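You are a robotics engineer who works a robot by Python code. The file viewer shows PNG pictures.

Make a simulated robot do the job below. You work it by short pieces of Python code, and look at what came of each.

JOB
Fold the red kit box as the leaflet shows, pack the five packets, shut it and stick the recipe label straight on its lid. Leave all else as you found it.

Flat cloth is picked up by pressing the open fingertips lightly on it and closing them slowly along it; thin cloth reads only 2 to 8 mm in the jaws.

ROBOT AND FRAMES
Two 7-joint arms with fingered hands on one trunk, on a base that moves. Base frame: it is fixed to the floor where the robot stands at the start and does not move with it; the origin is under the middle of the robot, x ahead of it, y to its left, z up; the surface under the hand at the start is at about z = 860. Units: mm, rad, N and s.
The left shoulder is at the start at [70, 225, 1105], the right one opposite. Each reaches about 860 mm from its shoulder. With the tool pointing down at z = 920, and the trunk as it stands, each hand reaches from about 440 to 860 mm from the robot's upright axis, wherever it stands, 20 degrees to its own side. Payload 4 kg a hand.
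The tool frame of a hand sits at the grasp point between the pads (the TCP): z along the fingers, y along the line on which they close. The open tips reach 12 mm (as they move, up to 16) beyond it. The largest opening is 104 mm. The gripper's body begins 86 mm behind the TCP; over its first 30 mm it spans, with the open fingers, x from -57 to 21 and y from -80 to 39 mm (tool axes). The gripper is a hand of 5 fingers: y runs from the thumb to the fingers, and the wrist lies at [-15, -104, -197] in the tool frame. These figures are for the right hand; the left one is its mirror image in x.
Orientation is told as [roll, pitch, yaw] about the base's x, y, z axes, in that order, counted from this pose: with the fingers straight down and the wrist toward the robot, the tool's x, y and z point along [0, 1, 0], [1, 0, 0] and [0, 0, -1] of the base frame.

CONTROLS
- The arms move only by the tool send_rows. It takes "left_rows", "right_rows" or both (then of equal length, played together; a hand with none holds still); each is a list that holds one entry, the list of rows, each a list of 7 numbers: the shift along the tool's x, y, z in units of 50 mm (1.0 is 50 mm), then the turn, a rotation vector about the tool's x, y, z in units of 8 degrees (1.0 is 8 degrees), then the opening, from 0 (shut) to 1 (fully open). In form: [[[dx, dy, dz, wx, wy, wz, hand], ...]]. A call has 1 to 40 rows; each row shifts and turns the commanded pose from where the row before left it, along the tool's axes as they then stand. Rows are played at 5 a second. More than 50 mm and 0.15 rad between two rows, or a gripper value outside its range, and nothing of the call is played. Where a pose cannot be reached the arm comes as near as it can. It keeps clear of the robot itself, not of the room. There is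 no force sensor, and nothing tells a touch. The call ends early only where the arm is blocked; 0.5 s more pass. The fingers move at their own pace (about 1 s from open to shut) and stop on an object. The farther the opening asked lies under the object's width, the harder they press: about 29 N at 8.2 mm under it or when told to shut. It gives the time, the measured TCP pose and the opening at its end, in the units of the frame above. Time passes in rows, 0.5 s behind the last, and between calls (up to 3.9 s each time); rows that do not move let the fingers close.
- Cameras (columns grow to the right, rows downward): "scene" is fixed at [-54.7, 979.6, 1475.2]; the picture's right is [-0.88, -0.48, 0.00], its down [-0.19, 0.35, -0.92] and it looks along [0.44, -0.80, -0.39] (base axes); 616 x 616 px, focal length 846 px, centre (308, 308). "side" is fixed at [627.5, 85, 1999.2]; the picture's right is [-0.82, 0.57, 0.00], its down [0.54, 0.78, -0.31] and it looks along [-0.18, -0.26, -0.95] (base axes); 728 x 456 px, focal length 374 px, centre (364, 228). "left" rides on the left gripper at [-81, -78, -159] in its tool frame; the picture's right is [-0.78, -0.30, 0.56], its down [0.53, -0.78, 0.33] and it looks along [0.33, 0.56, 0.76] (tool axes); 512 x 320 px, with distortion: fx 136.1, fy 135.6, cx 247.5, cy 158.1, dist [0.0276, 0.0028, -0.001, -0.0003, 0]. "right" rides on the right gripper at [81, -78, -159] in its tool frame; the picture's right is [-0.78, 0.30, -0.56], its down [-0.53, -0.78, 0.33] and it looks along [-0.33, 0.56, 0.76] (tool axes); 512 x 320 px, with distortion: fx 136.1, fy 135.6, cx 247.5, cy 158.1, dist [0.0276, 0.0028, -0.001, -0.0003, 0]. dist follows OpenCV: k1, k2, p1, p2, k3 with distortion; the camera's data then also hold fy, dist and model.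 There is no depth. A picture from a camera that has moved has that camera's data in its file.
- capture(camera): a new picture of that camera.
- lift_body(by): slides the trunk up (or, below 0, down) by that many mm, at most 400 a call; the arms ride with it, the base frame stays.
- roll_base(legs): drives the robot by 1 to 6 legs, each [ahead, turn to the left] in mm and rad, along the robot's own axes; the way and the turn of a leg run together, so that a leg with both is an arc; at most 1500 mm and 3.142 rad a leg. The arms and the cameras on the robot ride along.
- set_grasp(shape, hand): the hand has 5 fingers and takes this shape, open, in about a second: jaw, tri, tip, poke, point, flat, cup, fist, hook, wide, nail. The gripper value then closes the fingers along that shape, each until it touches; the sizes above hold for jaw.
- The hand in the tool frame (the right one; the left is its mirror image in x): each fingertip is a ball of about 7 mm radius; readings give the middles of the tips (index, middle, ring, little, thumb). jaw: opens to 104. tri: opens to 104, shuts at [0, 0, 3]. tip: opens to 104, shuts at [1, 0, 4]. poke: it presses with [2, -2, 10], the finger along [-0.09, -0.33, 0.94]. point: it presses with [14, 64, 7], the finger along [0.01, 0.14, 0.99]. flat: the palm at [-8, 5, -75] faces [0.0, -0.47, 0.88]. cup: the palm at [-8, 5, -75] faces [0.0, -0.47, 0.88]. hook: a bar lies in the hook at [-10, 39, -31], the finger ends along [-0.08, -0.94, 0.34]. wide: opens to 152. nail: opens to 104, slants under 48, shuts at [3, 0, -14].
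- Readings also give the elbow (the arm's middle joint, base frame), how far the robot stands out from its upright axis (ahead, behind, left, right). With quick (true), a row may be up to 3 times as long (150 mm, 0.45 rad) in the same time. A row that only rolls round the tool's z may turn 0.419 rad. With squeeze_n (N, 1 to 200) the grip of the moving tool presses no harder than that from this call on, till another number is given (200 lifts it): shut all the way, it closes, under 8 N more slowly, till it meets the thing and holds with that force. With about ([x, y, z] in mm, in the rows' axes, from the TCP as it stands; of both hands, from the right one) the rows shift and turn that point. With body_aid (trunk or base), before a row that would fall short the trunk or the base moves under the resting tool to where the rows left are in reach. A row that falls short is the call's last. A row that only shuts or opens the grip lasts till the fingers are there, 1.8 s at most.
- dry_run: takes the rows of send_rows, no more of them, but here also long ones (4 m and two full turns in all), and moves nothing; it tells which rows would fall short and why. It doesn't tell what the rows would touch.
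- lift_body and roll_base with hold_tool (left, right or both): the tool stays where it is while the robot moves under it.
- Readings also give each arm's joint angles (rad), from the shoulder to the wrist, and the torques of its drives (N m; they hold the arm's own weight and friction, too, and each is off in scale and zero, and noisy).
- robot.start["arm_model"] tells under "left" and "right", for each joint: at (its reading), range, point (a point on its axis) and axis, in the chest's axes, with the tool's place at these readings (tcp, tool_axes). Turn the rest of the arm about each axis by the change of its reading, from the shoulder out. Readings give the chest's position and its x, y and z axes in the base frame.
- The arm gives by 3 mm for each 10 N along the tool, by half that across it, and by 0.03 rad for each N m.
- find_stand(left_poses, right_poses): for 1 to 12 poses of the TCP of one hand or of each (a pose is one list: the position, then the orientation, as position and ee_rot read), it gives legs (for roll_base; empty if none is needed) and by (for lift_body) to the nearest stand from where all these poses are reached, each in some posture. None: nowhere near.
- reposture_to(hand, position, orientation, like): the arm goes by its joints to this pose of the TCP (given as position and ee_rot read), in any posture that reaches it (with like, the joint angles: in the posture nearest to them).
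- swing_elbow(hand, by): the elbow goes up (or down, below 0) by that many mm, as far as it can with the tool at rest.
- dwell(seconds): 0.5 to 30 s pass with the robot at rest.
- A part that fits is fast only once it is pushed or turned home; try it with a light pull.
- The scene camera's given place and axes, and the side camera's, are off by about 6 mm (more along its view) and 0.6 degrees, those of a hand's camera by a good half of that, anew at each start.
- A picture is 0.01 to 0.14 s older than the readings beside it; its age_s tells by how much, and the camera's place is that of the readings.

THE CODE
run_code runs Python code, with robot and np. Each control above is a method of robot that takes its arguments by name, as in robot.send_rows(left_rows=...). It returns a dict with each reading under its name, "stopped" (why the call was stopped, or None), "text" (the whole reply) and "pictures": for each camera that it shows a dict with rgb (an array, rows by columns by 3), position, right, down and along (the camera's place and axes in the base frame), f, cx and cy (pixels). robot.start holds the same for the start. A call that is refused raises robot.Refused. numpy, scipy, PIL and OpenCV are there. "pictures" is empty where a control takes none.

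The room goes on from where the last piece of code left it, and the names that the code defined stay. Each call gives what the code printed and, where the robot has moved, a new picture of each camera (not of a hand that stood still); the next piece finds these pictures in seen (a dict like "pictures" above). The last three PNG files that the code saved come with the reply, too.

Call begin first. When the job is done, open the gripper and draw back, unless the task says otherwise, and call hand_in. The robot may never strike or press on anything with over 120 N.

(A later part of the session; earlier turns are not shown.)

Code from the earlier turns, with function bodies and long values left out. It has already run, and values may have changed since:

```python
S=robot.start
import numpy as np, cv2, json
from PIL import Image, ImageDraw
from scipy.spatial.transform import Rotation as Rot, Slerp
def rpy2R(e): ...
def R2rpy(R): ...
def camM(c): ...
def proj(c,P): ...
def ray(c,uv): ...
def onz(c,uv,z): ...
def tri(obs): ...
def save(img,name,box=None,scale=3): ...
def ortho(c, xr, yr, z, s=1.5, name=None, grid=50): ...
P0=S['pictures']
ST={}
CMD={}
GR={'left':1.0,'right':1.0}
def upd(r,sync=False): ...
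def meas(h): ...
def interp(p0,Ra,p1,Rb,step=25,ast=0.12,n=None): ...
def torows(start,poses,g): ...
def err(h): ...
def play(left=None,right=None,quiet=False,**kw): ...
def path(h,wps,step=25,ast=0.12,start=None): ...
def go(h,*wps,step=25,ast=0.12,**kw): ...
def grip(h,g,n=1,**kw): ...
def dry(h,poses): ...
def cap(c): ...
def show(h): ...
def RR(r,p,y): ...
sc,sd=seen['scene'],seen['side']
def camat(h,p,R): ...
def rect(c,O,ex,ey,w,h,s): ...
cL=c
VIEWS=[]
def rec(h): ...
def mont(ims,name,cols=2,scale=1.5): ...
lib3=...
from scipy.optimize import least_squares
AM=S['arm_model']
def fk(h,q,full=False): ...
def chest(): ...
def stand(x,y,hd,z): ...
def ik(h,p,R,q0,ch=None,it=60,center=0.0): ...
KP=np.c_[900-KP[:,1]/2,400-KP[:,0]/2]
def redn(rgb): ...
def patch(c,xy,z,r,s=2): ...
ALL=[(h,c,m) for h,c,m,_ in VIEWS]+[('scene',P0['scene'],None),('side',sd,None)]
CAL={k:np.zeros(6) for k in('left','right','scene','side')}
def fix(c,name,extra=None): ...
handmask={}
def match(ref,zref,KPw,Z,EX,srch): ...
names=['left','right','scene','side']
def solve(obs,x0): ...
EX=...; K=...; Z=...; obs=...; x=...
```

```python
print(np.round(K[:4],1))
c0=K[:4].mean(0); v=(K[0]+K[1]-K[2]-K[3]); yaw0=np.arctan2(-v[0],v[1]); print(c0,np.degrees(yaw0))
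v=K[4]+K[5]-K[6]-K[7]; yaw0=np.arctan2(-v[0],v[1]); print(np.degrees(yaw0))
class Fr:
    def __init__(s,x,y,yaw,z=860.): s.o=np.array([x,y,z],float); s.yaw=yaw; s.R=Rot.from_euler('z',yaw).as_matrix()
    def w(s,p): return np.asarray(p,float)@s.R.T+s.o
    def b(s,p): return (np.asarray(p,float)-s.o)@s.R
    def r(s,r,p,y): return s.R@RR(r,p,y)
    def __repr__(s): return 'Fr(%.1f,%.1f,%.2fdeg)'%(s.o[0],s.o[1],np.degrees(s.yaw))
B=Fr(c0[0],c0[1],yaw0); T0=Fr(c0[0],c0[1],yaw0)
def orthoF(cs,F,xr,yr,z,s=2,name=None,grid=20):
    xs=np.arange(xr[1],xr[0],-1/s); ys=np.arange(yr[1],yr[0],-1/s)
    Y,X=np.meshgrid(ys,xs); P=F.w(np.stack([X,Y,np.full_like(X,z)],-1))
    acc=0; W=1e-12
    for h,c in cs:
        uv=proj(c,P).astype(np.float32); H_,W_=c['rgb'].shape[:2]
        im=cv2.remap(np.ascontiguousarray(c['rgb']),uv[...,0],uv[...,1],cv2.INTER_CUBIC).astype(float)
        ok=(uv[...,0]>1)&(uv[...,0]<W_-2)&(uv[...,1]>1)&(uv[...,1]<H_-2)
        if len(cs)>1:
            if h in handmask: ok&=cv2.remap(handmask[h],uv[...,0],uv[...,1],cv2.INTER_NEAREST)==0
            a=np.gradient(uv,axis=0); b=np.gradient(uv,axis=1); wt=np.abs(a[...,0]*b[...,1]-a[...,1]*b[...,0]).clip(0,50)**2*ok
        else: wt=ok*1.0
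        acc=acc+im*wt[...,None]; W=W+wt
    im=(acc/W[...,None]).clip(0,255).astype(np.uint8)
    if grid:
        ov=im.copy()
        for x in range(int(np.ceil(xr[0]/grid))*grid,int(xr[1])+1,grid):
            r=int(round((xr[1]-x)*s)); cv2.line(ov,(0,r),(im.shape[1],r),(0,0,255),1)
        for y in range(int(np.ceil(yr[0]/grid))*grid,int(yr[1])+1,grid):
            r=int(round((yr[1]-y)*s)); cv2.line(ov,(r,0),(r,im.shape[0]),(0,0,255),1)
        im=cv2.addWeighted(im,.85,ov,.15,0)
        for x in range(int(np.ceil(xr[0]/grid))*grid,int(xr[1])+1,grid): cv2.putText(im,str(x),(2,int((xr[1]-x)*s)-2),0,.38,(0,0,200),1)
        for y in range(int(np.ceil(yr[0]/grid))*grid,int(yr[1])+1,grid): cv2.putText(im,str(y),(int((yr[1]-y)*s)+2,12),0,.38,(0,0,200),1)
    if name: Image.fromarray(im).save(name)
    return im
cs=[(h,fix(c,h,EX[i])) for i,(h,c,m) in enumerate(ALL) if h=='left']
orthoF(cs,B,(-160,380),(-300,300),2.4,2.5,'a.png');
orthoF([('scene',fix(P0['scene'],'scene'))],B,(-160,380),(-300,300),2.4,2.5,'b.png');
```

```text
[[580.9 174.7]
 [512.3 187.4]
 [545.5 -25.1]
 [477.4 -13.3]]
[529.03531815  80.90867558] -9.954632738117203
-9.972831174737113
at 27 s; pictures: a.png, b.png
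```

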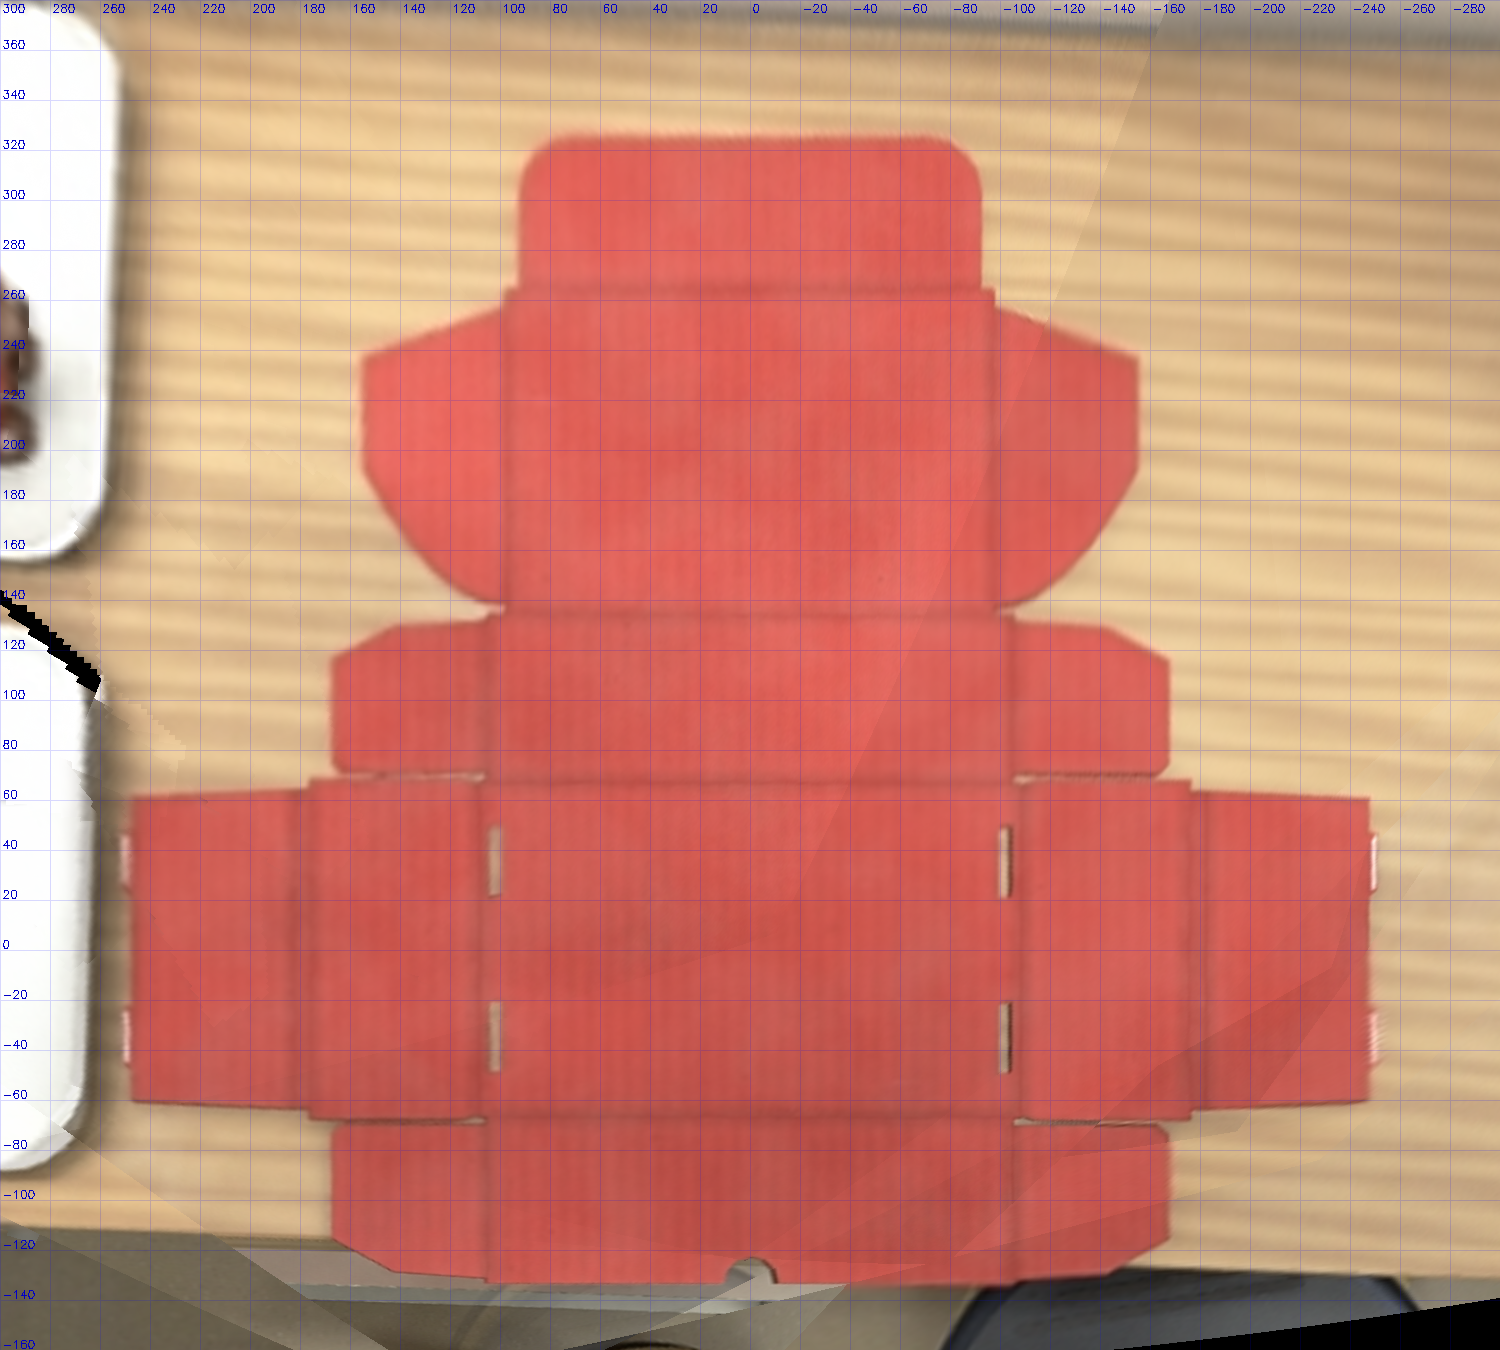

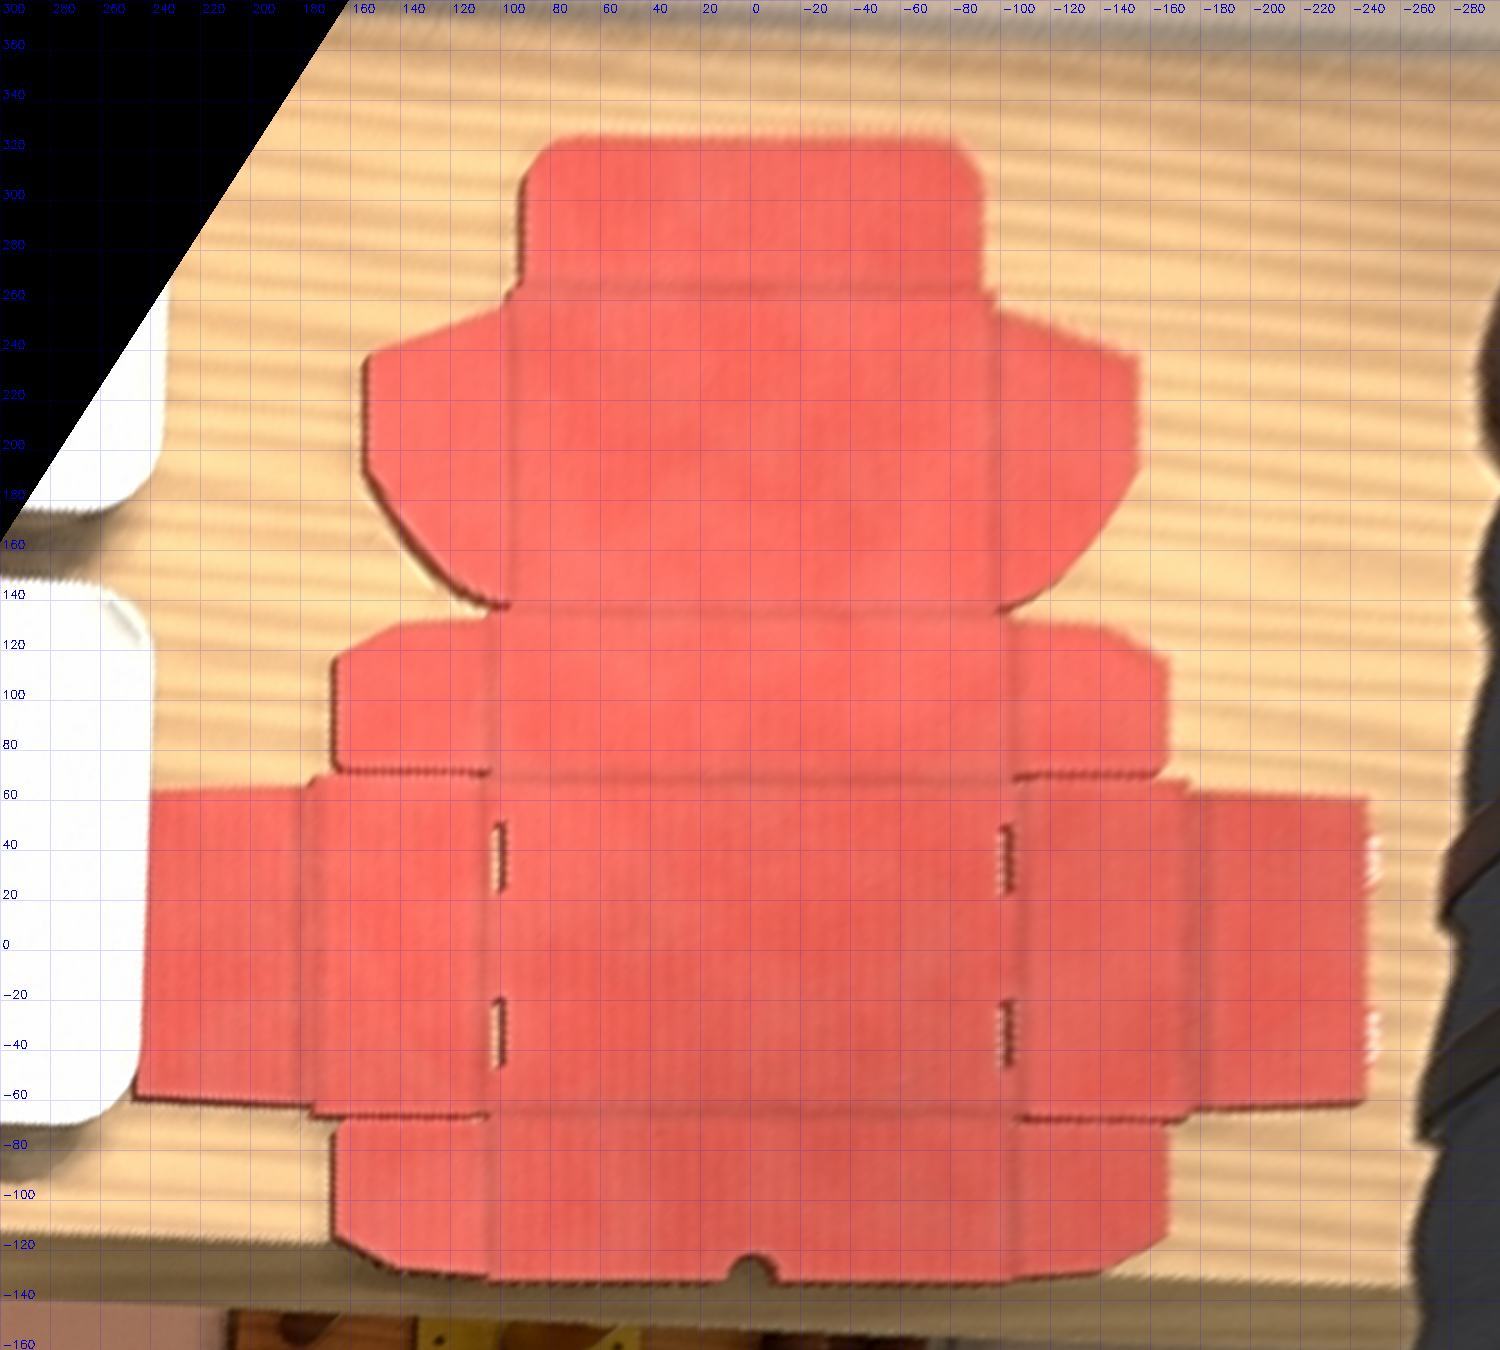

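```python
def capf(c): return fix(cap(c),c)
def shape(h,s):
    r=robot.set_grasp(shape=s,hand=h); upd(r); GR[h]=1.0; return r
go('left',([640,280,1040],RR(0,0,29)))
ims=[];ims2=[];TIPS={}
for s_,g in [('jaw',1),('point',1),('point',0),('poke',1),('poke',0),('tip',0.3),('nail',0.4),('nail',0),('flat',1),('hook',1),('fist',1),('jaw',0)]:
    if ST['left_shape']!=s_: shape('left',s_)
    if g!=GR['left']: grip('left',g,quiet=True)
    c=capf('scene'); u=proj(c,meas('left')[0]); TIPS[s_,g]=ST['left_fingertips']
    print(s_,g,ST['left_gripper_width'],ST['left_fingertips'])
    im=c['rgb'][int(u[1])-150:int(u[1])+30,int(u[0])-90:int(u[0])+90].copy(); cv2.putText(im,f'{s_} {g}',(2,12),0,.45,(0,0,255),1); ims.append(im)
    im=cap('left')['rgb'][100:270,130:330].copy(); cv2.putText(im,f'{s_} {g}',(2,12),0,.45,(0,0,255),1); ims2.append(im)
mont(ims,'a.png',4,2.2); mont(ims2,'b.png',4,2)
```

```text
left at [ 639.9  278.5 1037.7] err [-0.1 -1.5 -2.3] [ 0.003  0.003 -0.005] w 103.6
jaw 1 103.6 [[-6.4, 58.0, 3.1], [10.3, 58.2, 4.2], [28.7, 59.8, 0.5], [43.3, 57.1, -18.9], [-0.1, -58.8, 2.6]]
Traceback (most recent call last):
  File "code12", line 12, in <module>
    im=c['rgb'][int(u[1])-150:int(u[1])+30,int(u[0])-90:int(u[0])+90].copy(); cv2.putText(im,f'{s_} {g}',(2,12),0,.45,(0,0,255),1); ims.append(im)
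                                                                              ~~~~~~~~~~~^^^^^^^^^^^^^^^^^^^^^^^^^^^^^^^^^^^^^^^^^
cv2.error: OpenCV(4.12.0) :-1: error: (-5:Bad argument) in function 'putText'
> Overload resolution failed:
>  - Layout of the output array img is incompatible with cv::Mat
>  - Expected Ptr<cv::UMat> for argument 'img'
at 29 s; pictures: scene, left, side
```

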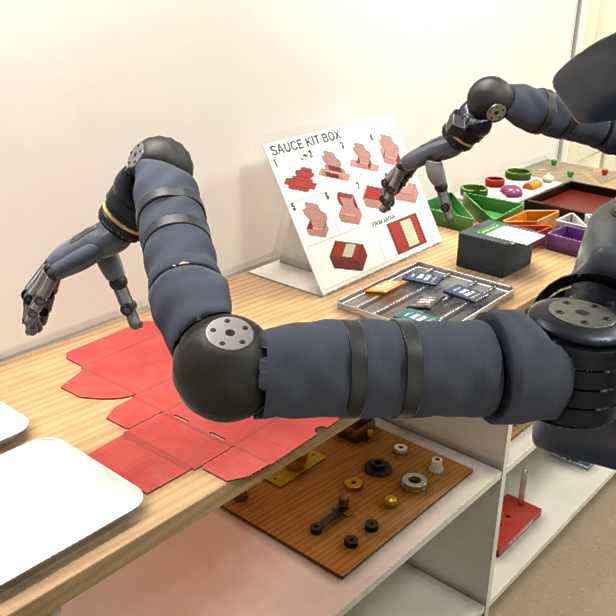

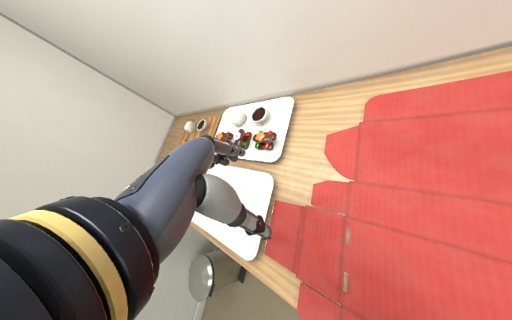

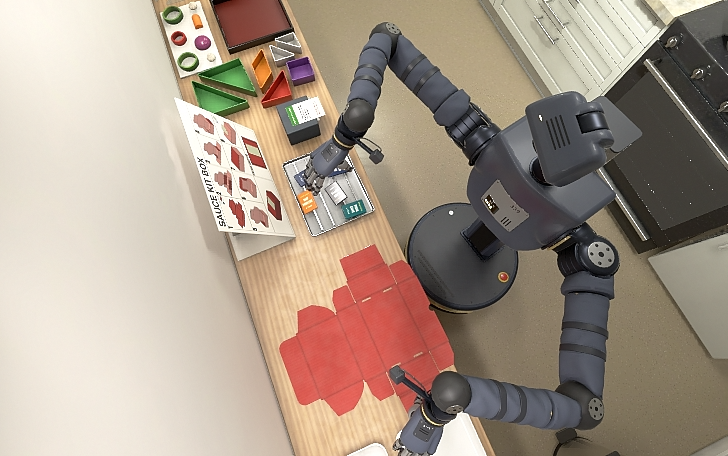

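```python
go('left',([640,280,1100],RR(0,0,29)))
def crop(rgb,box): return np.array(Image.fromarray(rgb).crop(tuple(int(a) for a in box)))
ims=[];ims2=[];TIPS={}
for s_,g in [('jaw',1),('point',1),('point',0),('poke',1),('poke',0),('tip',0.3),('nail',0.4),('nail',0),('flat',1),('hook',1),('fist',1),('jaw',0)]:
    if ST['left_shape']!=s_: shape('left',s_)
    if g!=GR['left']: grip('left',g,quiet=True)
    c=capf('scene'); u=proj(c,meas('left')[0]); TIPS[s_,g]=ST['left_fingertips']
    print(s_,g,ST['left_gripper_width'],ST['left_fingertips'])
    im=crop(c['rgb'],(0,u[1]-130,160,u[1]+30)); cv2.putText(im,f'{s_} {g}',(2,12),0,.45,(0,0,255),1); ims.append(im)
    im=crop(cap('left')['rgb'],(130,100,330,270)); cv2.putText(im,f'{s_} {g}',(2,12),0,.45,(0,0,255),1); ims2.append(im)
mont(ims,'a.png',4,2.5); mont(ims2,'b.png',4,2)
```

```text
left at [ 639.3  277.3 1098.6] err [-0.7 -2.7 -1.4] [ 0.003  0.003 -0.005] w 103.6
jaw 1 103.6 [[-6.4, 58.0, 3.1], [10.3, 58.2, 4.2], [28.7, 59.8, 0.5], [43.3, 57.1, -18.9], [-0.1, -58.8, 2.6]]
point 1 0.0 [[-13.6, 65.3, -1.2], [10.1, -6.9, -55.4], [25.2, -10.2, -57.6], [38.0, -9.6, -61.5], [-19.0, 33.2, -27.5]]
point 0 0.0 [[-14.3, 63.7, 0.3], [10.2, -6.7, -57.6], [24.5, -9.9, -63.0], [37.4, -10.6, -66.8], [-18.1, 30.5, -26.3]]
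poke 1 0.0 [[-2.0, 6.6, 5.2], [8.5, -3.0, -43.8], [24.6, -6.7, -48.3], [39.9, -8.6, -54.3], [-13.0, 1.5, -38.2]]
poke 0 0.0 [[-1.9, 1.7, 2.3], [8.9, -3.5, -46.8], [24.7, -7.3, -55.2], [36.7, -8.2, -60.8], [-7.2, -2.2, -41.1]]
tip 0.3 29.3 [[-0.8, 20.0, 3.4], [8.9, -3.5, -46.8], [24.7, -7.3, -55.2], [35.6, -8.4, -62.3], [-0.1, -21.7, 2.8]]
nail 0.4 42.5 [[-0.8, 27.8, -13.6], [8.9, -3.5, -46.8], [24.7, -7.3, -55.2], [35.9, -8.7, -61.8], [-0.8, -27.2, -15.6]]
nail 0 0.0 [[-3.9, 3.5, -13.4], [8.9, -3.5, -46.8], [24.7, -7.3, -55.2], [35.9, -8.7, -61.8], [-3.0, -9.2, -13.4]]
flat 1 96.3 [[-10.2, 90.9, -19.1], [11.2, 102.8, -15.0], [33.0, 91.9, -17.5], [55.1, 67.4, -27.4], [-45.8, 53.0, -44.6]]
hook 1 40.0 [[-7.1, 35.4, -15.5], [10.3, 39.1, -10.1], [29.3, 36.2, -13.2], [47.6, 26.7, -28.1], [-48.9, 50.3, -43.1]]
fist 1 0.1 [[-6.0, -5.4, -55.3], [10.3, -6.9, -55.6], [26.2, -10.1, -57.0], [37.8, -9.8, -62.7], [-21.2, 20.7, -19.2]]
jaw 0 0.0 [[-6.6, 2.5, 4.4], [10.6, 3.1, 3.0], [27.3, 2.4, -0.1], [43.4, 5.0, -12.3], [0.3, -6.0, 2.6]]
at 51 s; pictures: scene, left, side, a.png, b.png
```

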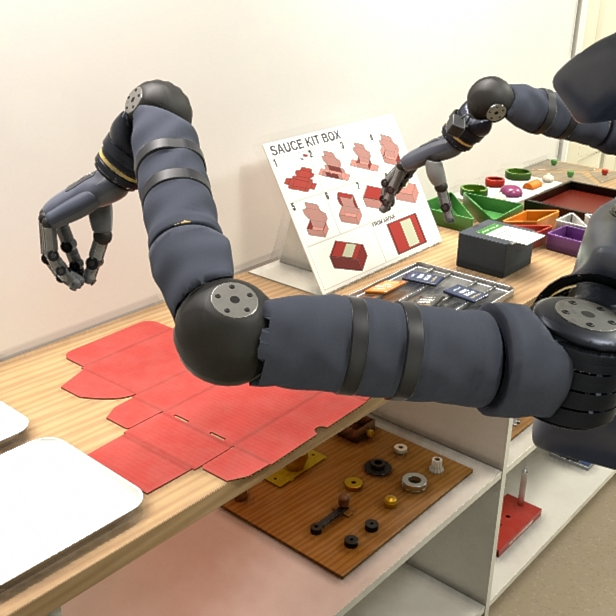

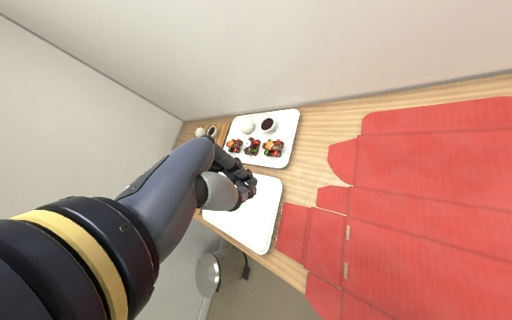

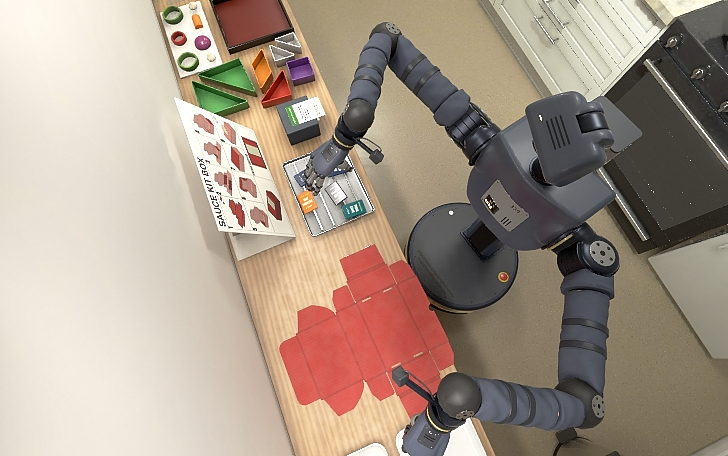

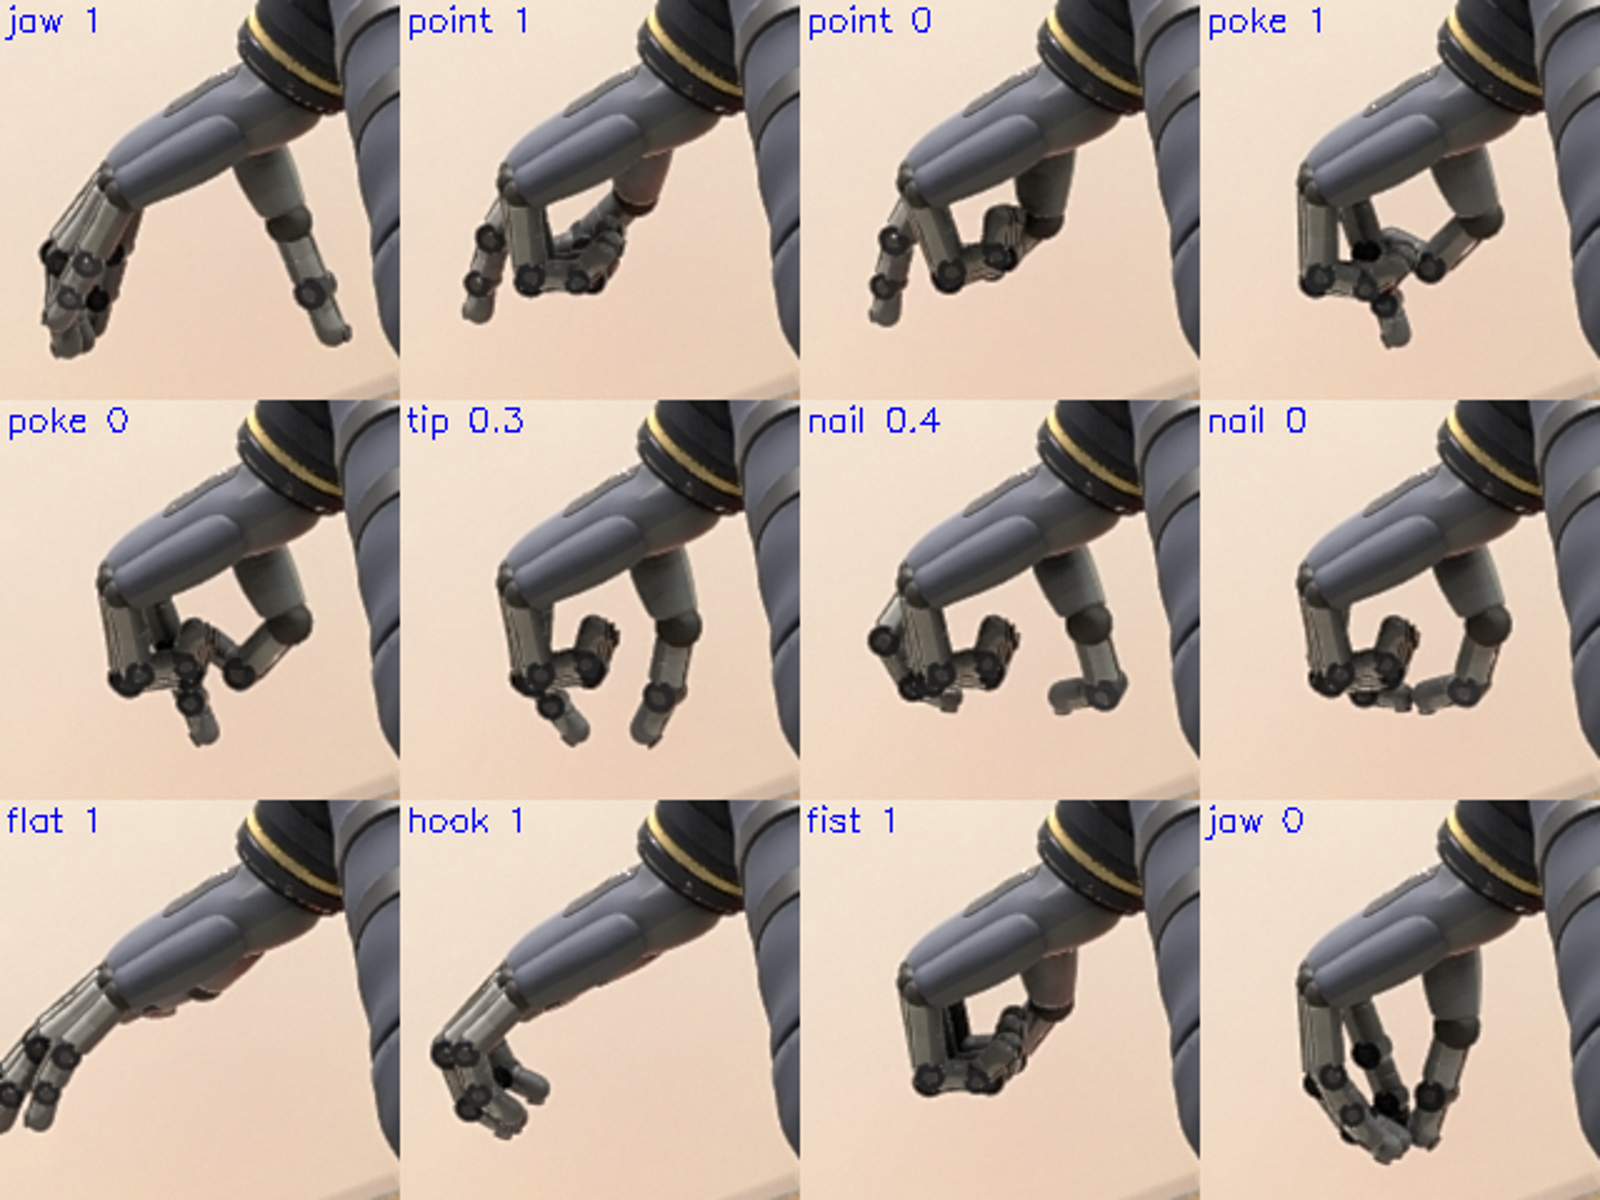

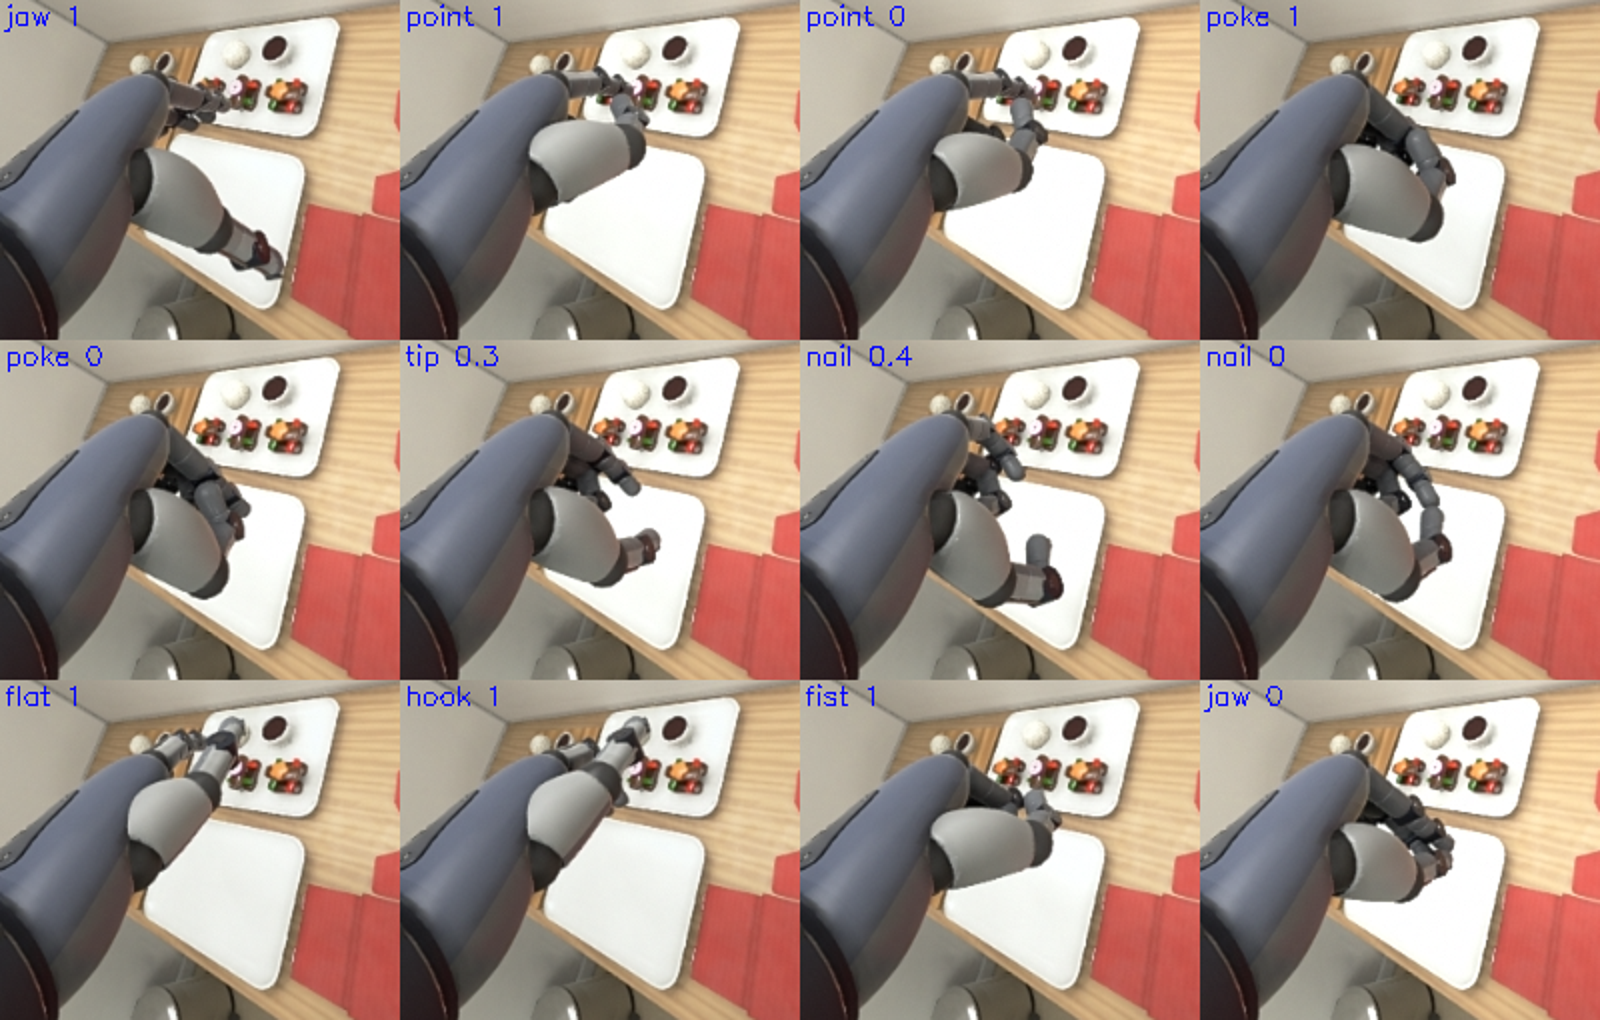

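```python
shape('left','jaw')
SEEDS={'left':[[1.2,0.8,-0.9,1.6,1.0,-1.6,0.7],[0.3,0.9,-1.2,1.8,0.0,-0.5,0.3],[0.2,1.0,-1.0,1.8,-1.4,1.5,0.0]],
       'right':[[1.2,0.8,0.9,1.6,-1.0,-1.6,-0.7],[0.3,0.9,1.2,1.8,0.0,-0.5,-0.3],[-0.3,1.09,1.2,2.16,1.44,-1.87,0.14]]}
print(ST['left_joint angles'],ST['right_joint angles'])
import time; t0=time.time()
def best(h,p,R,ch,seeds=None):
    out=[ik(h,p,R,s,ch,50,0.3) for s in (seeds or SEEDS[h])]
    out.sort(key=lambda o:(o[1]>1,-o[2].min())); return out[0]
tests=[((0,40,10),(0,0,0)),((0,0,10),(0,0,-45)),((0,50,10),(0,0,-90)),((0,110,30),(0,0,-90)),((0,230,10),(0,0,-90)),((-130,60,0),(0,-45,0)),((-130,60,0),(0,-80,0)),((130,120,20),(0,0,-120)),((200,150,150),(0,-60,-90)),((60,0,250),(0,-30,-30)),((100,100,10),(0,30,0))]
for X in(-540,-620,-700):
  for z in(1105,1200,1300):
    o=B.w([X,0,0]); ch=stand(o[0],o[1],B.yaw,z); row=[]
    for p,e in tests:
        q,er,mar,pts=best('left',B.w(p),B.r(*e),ch); row.append('%5.2f'%mar.min() if er<1 else '  -- ')
    print(X,z,*row)
print(time.time()-t0)
```

```text
[1.728, 0.695, -1.215, 1.443, 1.007, -1.784, 1.066] [-0.592, 1.763, 1.007, 2.173, 1.491, -1.337, 0.785]
-540 1105  0.61  0.72  0.83  0.77  0.70  0.10  0.48   --    --   0.64  0.54
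-540 1200  0.54  0.80  0.94  0.91  0.84  0.35  0.59   --    --   0.57  0.58
-540 1300  0.69  0.81  0.87  1.01  0.94  0.69  0.45   --    --   0.59  0.49
-620 1105  0.72  0.77  0.73  0.67  0.58  0.26  0.61   --    --   0.79   -- 
-620 1200  0.67  0.74  0.73  0.78  0.68  0.49  0.66   --    --   0.82   -- 
-620 1300  0.68  0.68  0.61  0.76  0.60  0.82  0.52   --    --   0.83   -- 
-700 1105  0.65  0.59   --    --    --   0.48  0.81   --    --   0.64   -- 
-700 1200  0.60  0.56   --    --    --   0.69  0.73   --    --   0.68   -- 
-700 1300  0.50  0.42   --    --    --   0.76  0.52   --    --   0.69   -- 
3.907280206680298
at 53 s; pictures: scene, left, side
```

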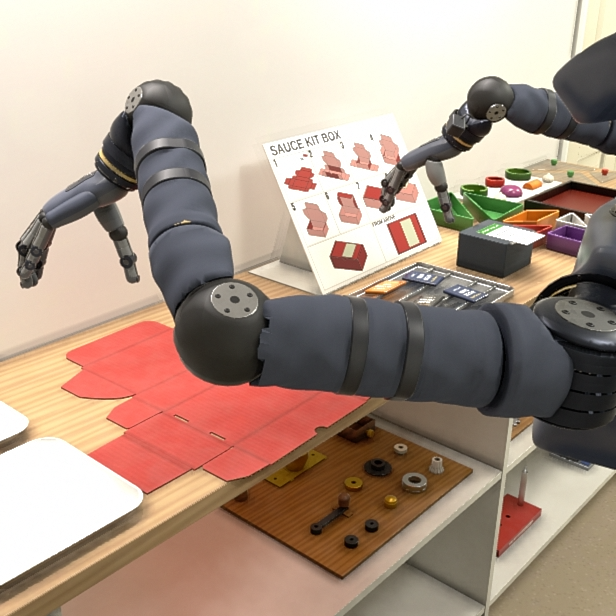

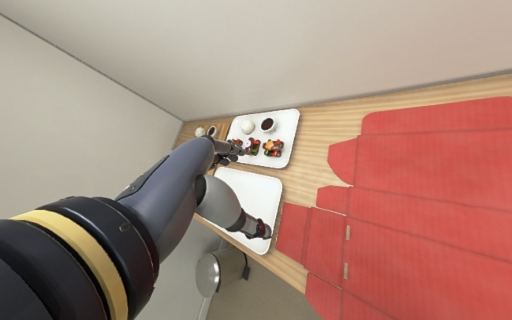

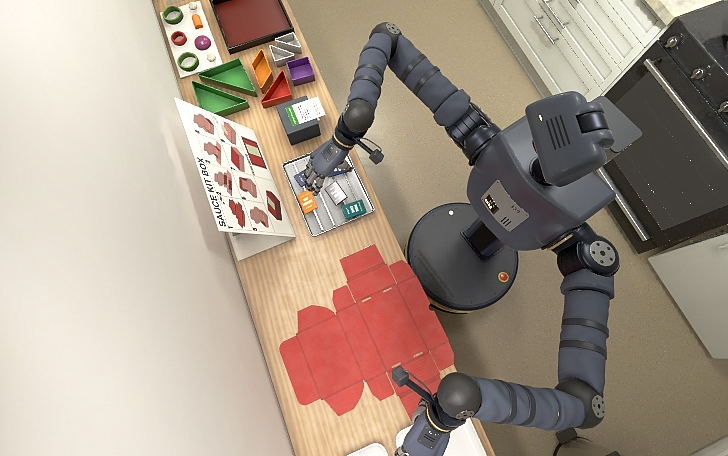

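```python
def lift(by,**kw):
    c0=np.array(ST['chest position']); r=robot.lift_body(by=by,**kw); upd(r)
    for h in CMD:
        if kw.get('hold_tool') not in (h,'both'): CMD[h]=meas(h)
    return r
def roll(legs,**kw):
    r=robot.roll_base(legs=legs,**kw); upd(r)
    for h in CMD:
        if kw.get('hold_tool') not in (h,'both'): CMD[h]=meas(h)
    print('base',ST['robot x, y, heading'], 'in T0',np.round(T0.b(ST['robot x, y, heading'])[:2]),np.degrees(ST['robot x, y, heading'][2]-T0.yaw)); return r
go('left',([540,240,1080],RR(0,0,0)))
lift(150)
roll([[0,-0.785],[-250,0],[0,0.565],[152,0]])
show('left'); show('right'); print(ST['chest position'])
```

```text
left at [ 538.3  238.5 1080.4] err [-1.7 -1.5  0.4] [ 0.004  0.003 -0.005] w 95.8
base [-28.3, 141.3, -0.218] in T0 [-559.  -37.] -2.517648759114834
left [551.5, 255.7, 1230.3] [0.004, 0.003, -0.22] q [1.658, 0.932, -1.119, 1.899, 1.264, -1.665, 0.874] elbow [351.3, 546.0, 1282.5]
right [344.7, -283.6, 1196.6] [0.003, 0.002, -0.217] q [-0.564, 1.77, 0.977, 2.171, 1.496, -1.335, 0.787] elbow [-27.2, -420.7, 1318.7]
[-27.0, 137.7, 1254.3]
at 66 s; pictures: scene, right, left, side
```

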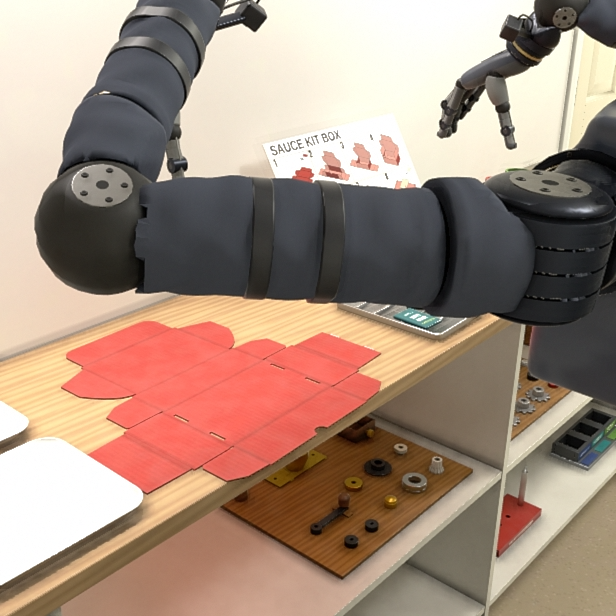

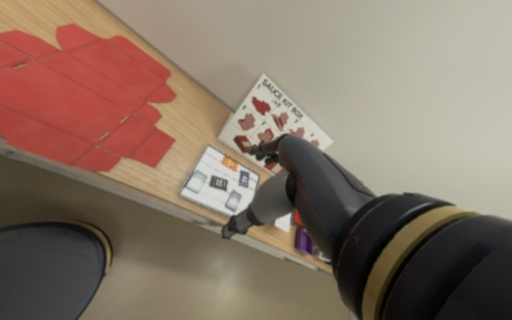

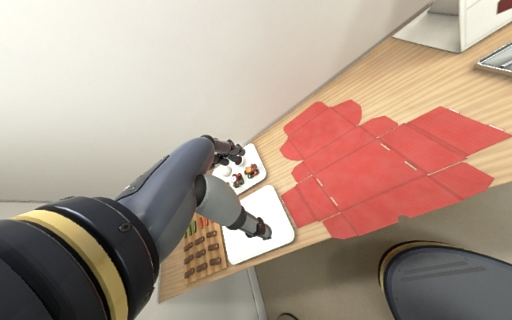

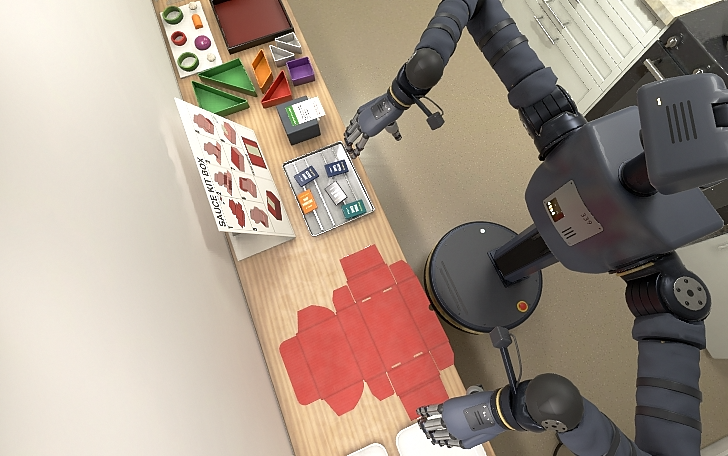

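```python
lib4=r'''
KF={'left':[2.5,1.],'right':[2.5,1.]}
_play=play if '_play' not in globals() else _play
def play(left=None,right=None,quiet=False,free=False,**kw):
    P={h:v for h,v in (('left',left),('right',right)) if v}
    L={h:sum(np.linalg.norm(a[0]-b[0]) for a,b in zip([CMD[h]]+list(v[:-1]),v)) for h,v in P.items()}
    r=_play(left=left,right=right,quiet=quiet,**kw)
    for h in P:
        KF[h][0]+=0.03+(L[h]*0.0012)**2
        if r.get('stopped'): KF[h][0]=3.0
        elif free is True or free==h:
            k=KF[h][0]/(KF[h][0]+2.5); KF[h][0]*=1-k
            p,R=meas(h); q,Q=CMD[h]
            CMD[h]=(q+k*(p-q),Rot.from_rotvec(k*Rot.from_matrix(R@Q.T).as_rotvec()).as_matrix()@Q)
    return r
def repost(h,p,R,like=None):
    a=dict(hand=h,position=[float(x) for x in p],orientation=[float(x) for x in R2rpy(R)])
    if like is not None: a['like']=[float(x) for x in like]
    r=robot.reposture_to(**a); upd(r); CMD[h]=(np.array(p,float),R); KF[h][0]=1.0
    print(h,'reposture err',*err(h),ST[h+'_joint angles']); return r
def mir(q): return np.array(q)*[1,1,-1,1,-1,1,-1]
'''
open('lib4.py','w').write(lib4); exec(lib4)
B2=Fr(*B.w([-25,-37,0])[:2],B.yaw)
for p,e in tests:
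    for s in SEEDS['left']:
        q,er,mar,pts=ik('left',B2.w(p),B2.r(*e),s,None,50,0.3)
        if er<1: print(p,e,np.round(q,2),round(mar.min(),2),np.round(B2.b(pts[3])))
```

```text
(0, 40, 10) (0, 0, 0) [ 0.88  0.49 -1.32  1.81  0.35 -1.42  1.31] 0.59 [-212.  346.  208.]
(0, 40, 10) (0, 0, 0) [ 0.56  0.34 -0.91  1.81  0.13 -1.5   0.97] 0.5 [-270.  307.  133.]
(0, 40, 10) (0, 0, 0) [ 1.4   0.46 -1.96  1.81 -2.55  1.2  -1.38] 0.31 [-149.  335.  335.]
(0, 0, 10) (0, 0, -45) [ 0.85  0.51 -1.2   1.7   0.74 -1.01  0.37] 0.81 [-219.  353.  203.]
(0, 0, 10) (0, 0, -45) [ 0.84  0.51 -1.18  1.7   0.73 -1.02  0.36] 0.81 [-221.  352.  201.]
(0, 0, 10) (0, 0, -45) [ 0.35  0.02 -0.38  1.7  -2.79  1.4   2.85] 0.07 [-322.  212.   91.]
(0, 50, 10) (0, 0, -90) [ 0.89  0.55 -1.09  1.44  1.48 -1.12 -0.89] 0.88 [-214.  364.  219.]
(0, 50, 10) (0, 0, -90) [ 1.09  0.6  -1.42  1.44  1.69 -0.94 -0.89] 1.0 [-193.  378.  267.]
(0, 50, 10) (0, 0, -90) [ 0.91  0.55 -1.12  1.44 -1.64  1.11  2.26] 0.75 [-212.  366.  222.]
(0, 110, 30) (0, 0, -90) [ 0.88  0.68 -1.02  1.49  1.56 -1.19 -0.96] 0.82 [-232.  403.  231.]
(0, 110, 30) (0, 0, -90) [ 1.11  0.74 -1.39  1.49  1.78 -0.99 -0.98] 1.02 [-213.  418.  284.]
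(0, 110, 30) (0, 0, -90) [ 0.93  0.7  -1.11  1.49 -1.53  1.14  2.18] 0.82 [-228.  408.  243.]
(0, 230, 10) (0, 0, -90) [ 0.79  0.85 -0.93  1.39  1.71 -1.25 -1.26] 0.76 [-272.  449.  241.]
(0, 230, 10) (0, 0, -90) [ 1.04  0.93 -1.34  1.39  1.94 -1.07 -1.31] 0.93 [-256.  463.  289.]
(0, 230, 10) (0, 0, -90) [ 0.86  0.88 -1.05  1.39 -1.36  1.19  1.87] 0.82 [-267.  455.  257.]
(-130, 60, 0) (0, -45, 0) [ 0.03  0.54 -1.22  2.02 -1.23 -1.29  1.59] 0.5 [-430.  371.  102.]
(-130, 60, 0) (0, -45, 0) [-0.39  0.27 -0.72  2.02 -1.46 -0.81  1.46] 0.5 [-557.  299.   91.]
(-130, 60, 0) (0, -45, 0) [-0.7  -0.36 -0.22  2.02  0.42  0.1  -0.83] 0.04 [-641.  106.  147.]
(-130, 60, 0) (0, -80, 0) [ 0.02  0.4  -1.24  1.49 -1.97 -1.51  2.12] 0.5 [-434.  330.   83.]
(-130, 60, 0) (0, -80, 0) [-0.43 -0.   -0.43  1.49  0.35  1.06 -0.55] 0.4 [-573.  215.   86.]
(-130, 60, 0) (0, -80, 0) [-0.36  0.11 -0.58  1.49  0.55  1.12 -0.68] 0.51 [-553.  248.   80.]
(60, 0, 250) (0, -30, -30) [ 1.03  0.6  -1.01  2.02  0.45 -1.07  0.81] 0.49 [-198.  380.  259.]
(60, 0, 250) (0, -30, -30) [ 0.92  0.53 -0.87  2.02  0.44 -1.13  0.68] 0.49 [-206.  362.  228.]
(60, 0, 250) (0, -30, -30) [ 1.55  0.71 -1.64  2.02  0.43 -0.88  1.3 ] 0.49 [-180.  406.  389.]
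(100, 100, 10) (0, 30, 0) [ 1.16  0.29 -1.27  0.91  1.08 -1.37  0.64] 0.64 [-152.  280.  273.]
(100, 100, 10) (0, 30, 0) [ 1.14  0.28 -1.2   0.91  1.02 -1.4   0.62] 0.61 [-154.  278.  265.]
(100, 100, 10) (0, 30, 0) [ 1.32  0.3  -1.63  0.91 -1.76  1.22 -2.45] 0.55 [-139.  285.  313.]
at 66 s; pictures: none, as the robot has not moved
```

```python
KF['left'][0]=KF['right'][0]=2.5
repost('right',B2.w([-60,-260,220]),B2.r(0,0,20),like=mir([1.1,0.8,-1.1,1.9,0.7,-1.4,0.8]))
Rh=B.r(0,0,-60)
go('left',(B.w([0,60,200]),Rh),free=True)
go('left',(B.w([0,20,60]),Rh),free=True)
go('left',(B.w([0,20,25]),Rh),free=True,step=10)
def force(h,tau0):
    P,T,pts,axs=fk(h,ST[h+'_joint angles'],True); cp,cR=chest()
    J=np.cross(axs,P-pts)/1000; d=np.array(ST[h+'_joint torques'])-tau0
    w=np.array([1,1,1,1,3,3,3.])
    return -cR@np.linalg.lstsq(J*w[:,None],d*w,rcond=None)[0]
def tipsw(h):
    p,R=meas(h); return np.array(ST[h+'_fingertips'])@R.T+p
tau0=None
for z in (21,18,16,14.5,13,11.5,10):
    go('left',(B.w([0,20,z]),Rh),quiet=True)
    if tau0 is None: tau0=np.array(ST['left_joint torques'])
    F=force('left',tau0)
    print(z,err('left')[0],np.round(F,1),ST['left_gripper_width'],ST['left_fingertips'])
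    if F[2]>8: break
```

```text
right reposture err [-0.2 -0.6 -1.2] [ 0.002 -0.002 -0.002] [0.754, 0.993, -0.494, 2.192, 1.094, -1.506, 0.463]
left at [ 542.   138.3 1059.3] err [ 2.6 -1.7 -0.7] [-0.003  0.002  0.001] w 95.8
left at [533.4  99.7 920.2] err [ 0.9 -0.9  0.2] [-0.     0.004  0.003] w 95.8
left at [531.3 101.2 883.3] err [-1.2  0.6 -1.7] [-0.002  0.003  0.005] w 95.8
21 [-0.1  1.1  1.2] [0. 0. 0.] 95.8 [[-5.9, 59.4, 3.2], [11.2, 58.8, 3.8], [26.8, 60.3, -0.3], [42.7, 55.8, -18.6], [-0.2, -58.6, 0.9]]
18 [1.  1.5 0.4] [ 0.1 -0.5 -0.5] 95.8 [[-5.9, 59.4, 3.2], [11.2, 58.8, 3.8], [26.8, 60.3, -0.3], [42.7, 55.8, -18.6], [-0.2, -58.6, 0.9]]
16 [-0.8 -1.  -0.4] [ 0.5 -1.3 -1.5] 95.8 [[-5.9, 59.4, 3.2], [11.2, 58.8, 3.8], [26.8, 60.3, -0.3], [42.7, 55.8, -18.6], [-0.2, -58.6, 0.9]]
14.5 [0.7 1.1 0.9] [ 0.9 -2.1 -1.6] 95.8 [[-5.9, 59.4, 3.2], [11.2, 58.8, 3.8], [26.8, 60.3, -0.3], [42.7, 55.8, -18.6], [-0.2, -58.6, 0.9]]
13 [0.7 1.  2. ] [ 0.2 -0.8  1.6] 96.0 [[-5.9, 59.4, 3.2], [11.2, 58.8, 3.8], [26.8, 60.3, -0.3], [42.7, 55.8, -18.6], [-0.2, -58.6, 0.9]]
11.5 [-0.9  1.7  1.3] [ 0.4 -0.9  4.1] 95.3 [[-5.9, 59.4, 3.2], [11.2, 58.8, 3.8], [26.8, 60.3, -0.3], [42.7, 55.8, -18.6], [-0.2, -58.6, 0.9]]
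10 [-0.8  1.6  2.4] [0.4 0.1 5.1] 95.7 [[-5.9, 59.4, 3.2], [11.2, 58.8, 3.8], [26.8, 60.3, -0.3], [42.7, 55.8, -18.6], [-0.2, -58.6, 0.9]]
at 84 s; pictures: scene, right, left, side
```

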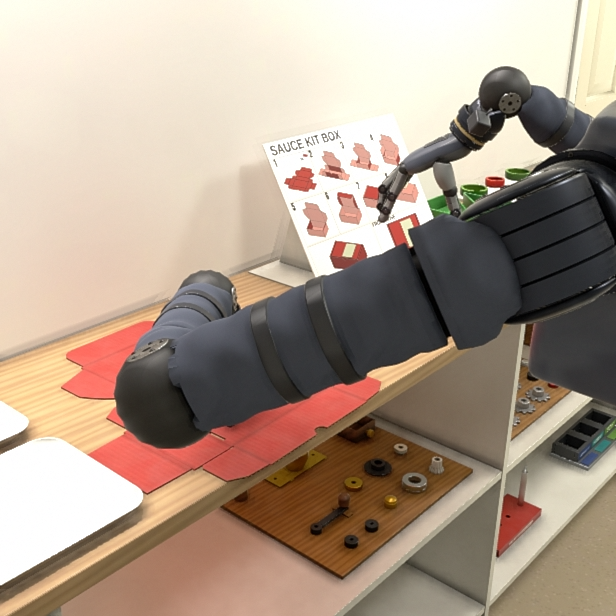

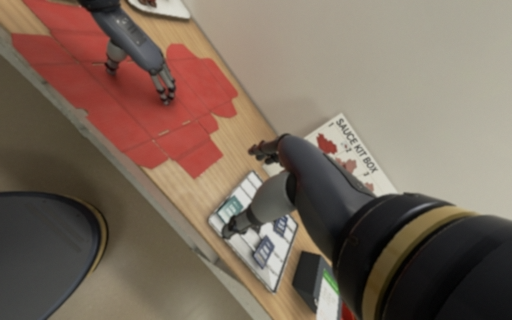

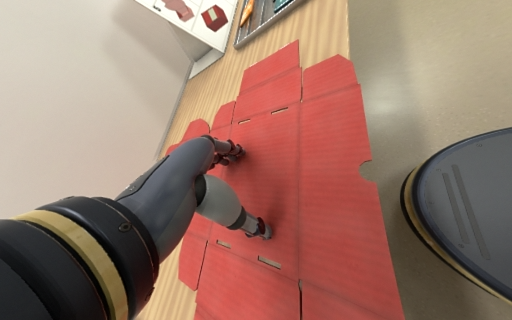

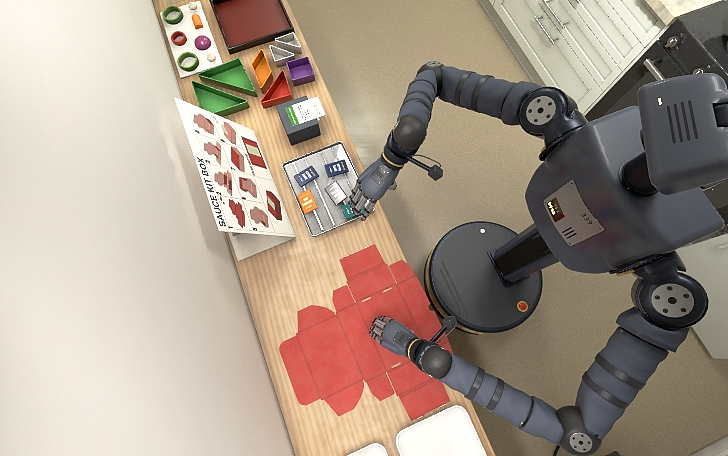

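```python
go('left',(B.w([0,20,8.5]),Rh),quiet=True); print(force('left',tau0))
go('left',(B.w([-25,20-37,8.5]),Rh),step=4); print(force('left',tau0))
go('left',(B.w([-25,20-37,40]),Rh),step=8,free=True)
r=robot.swing_elbow(hand='left',by=150); upd(r); show('left')
cr=capf('right'); cl=capf('left')
orthoF([('left',cl)],B2,(-180,340),(-300,300),2.4,2,'a.png');
```

```text
[2.08423691e-03 2.68828466e-01 8.52009929e+00]
left at [503.6  69.8 872.9] err [2.1 1.3 4.4] [-0.013 -0.017  0.007] w 95.2
[4.8484666  0.10754862 7.80035754]
left at [501.6  71.2 898.1] err [ 0.1  2.7 -1.9] [ 0.003 -0.002  0.   ] w 95.4
left [501.1, 70.8, 898.1] [0.003, 0.002, -1.221] q [1.653, 0.515, -2.189, 1.702, 1.292, -0.365, 0.387] elbow [411.3, 421.8, 1265.4]
at 94 s; pictures: scene, left, side, a.png
```

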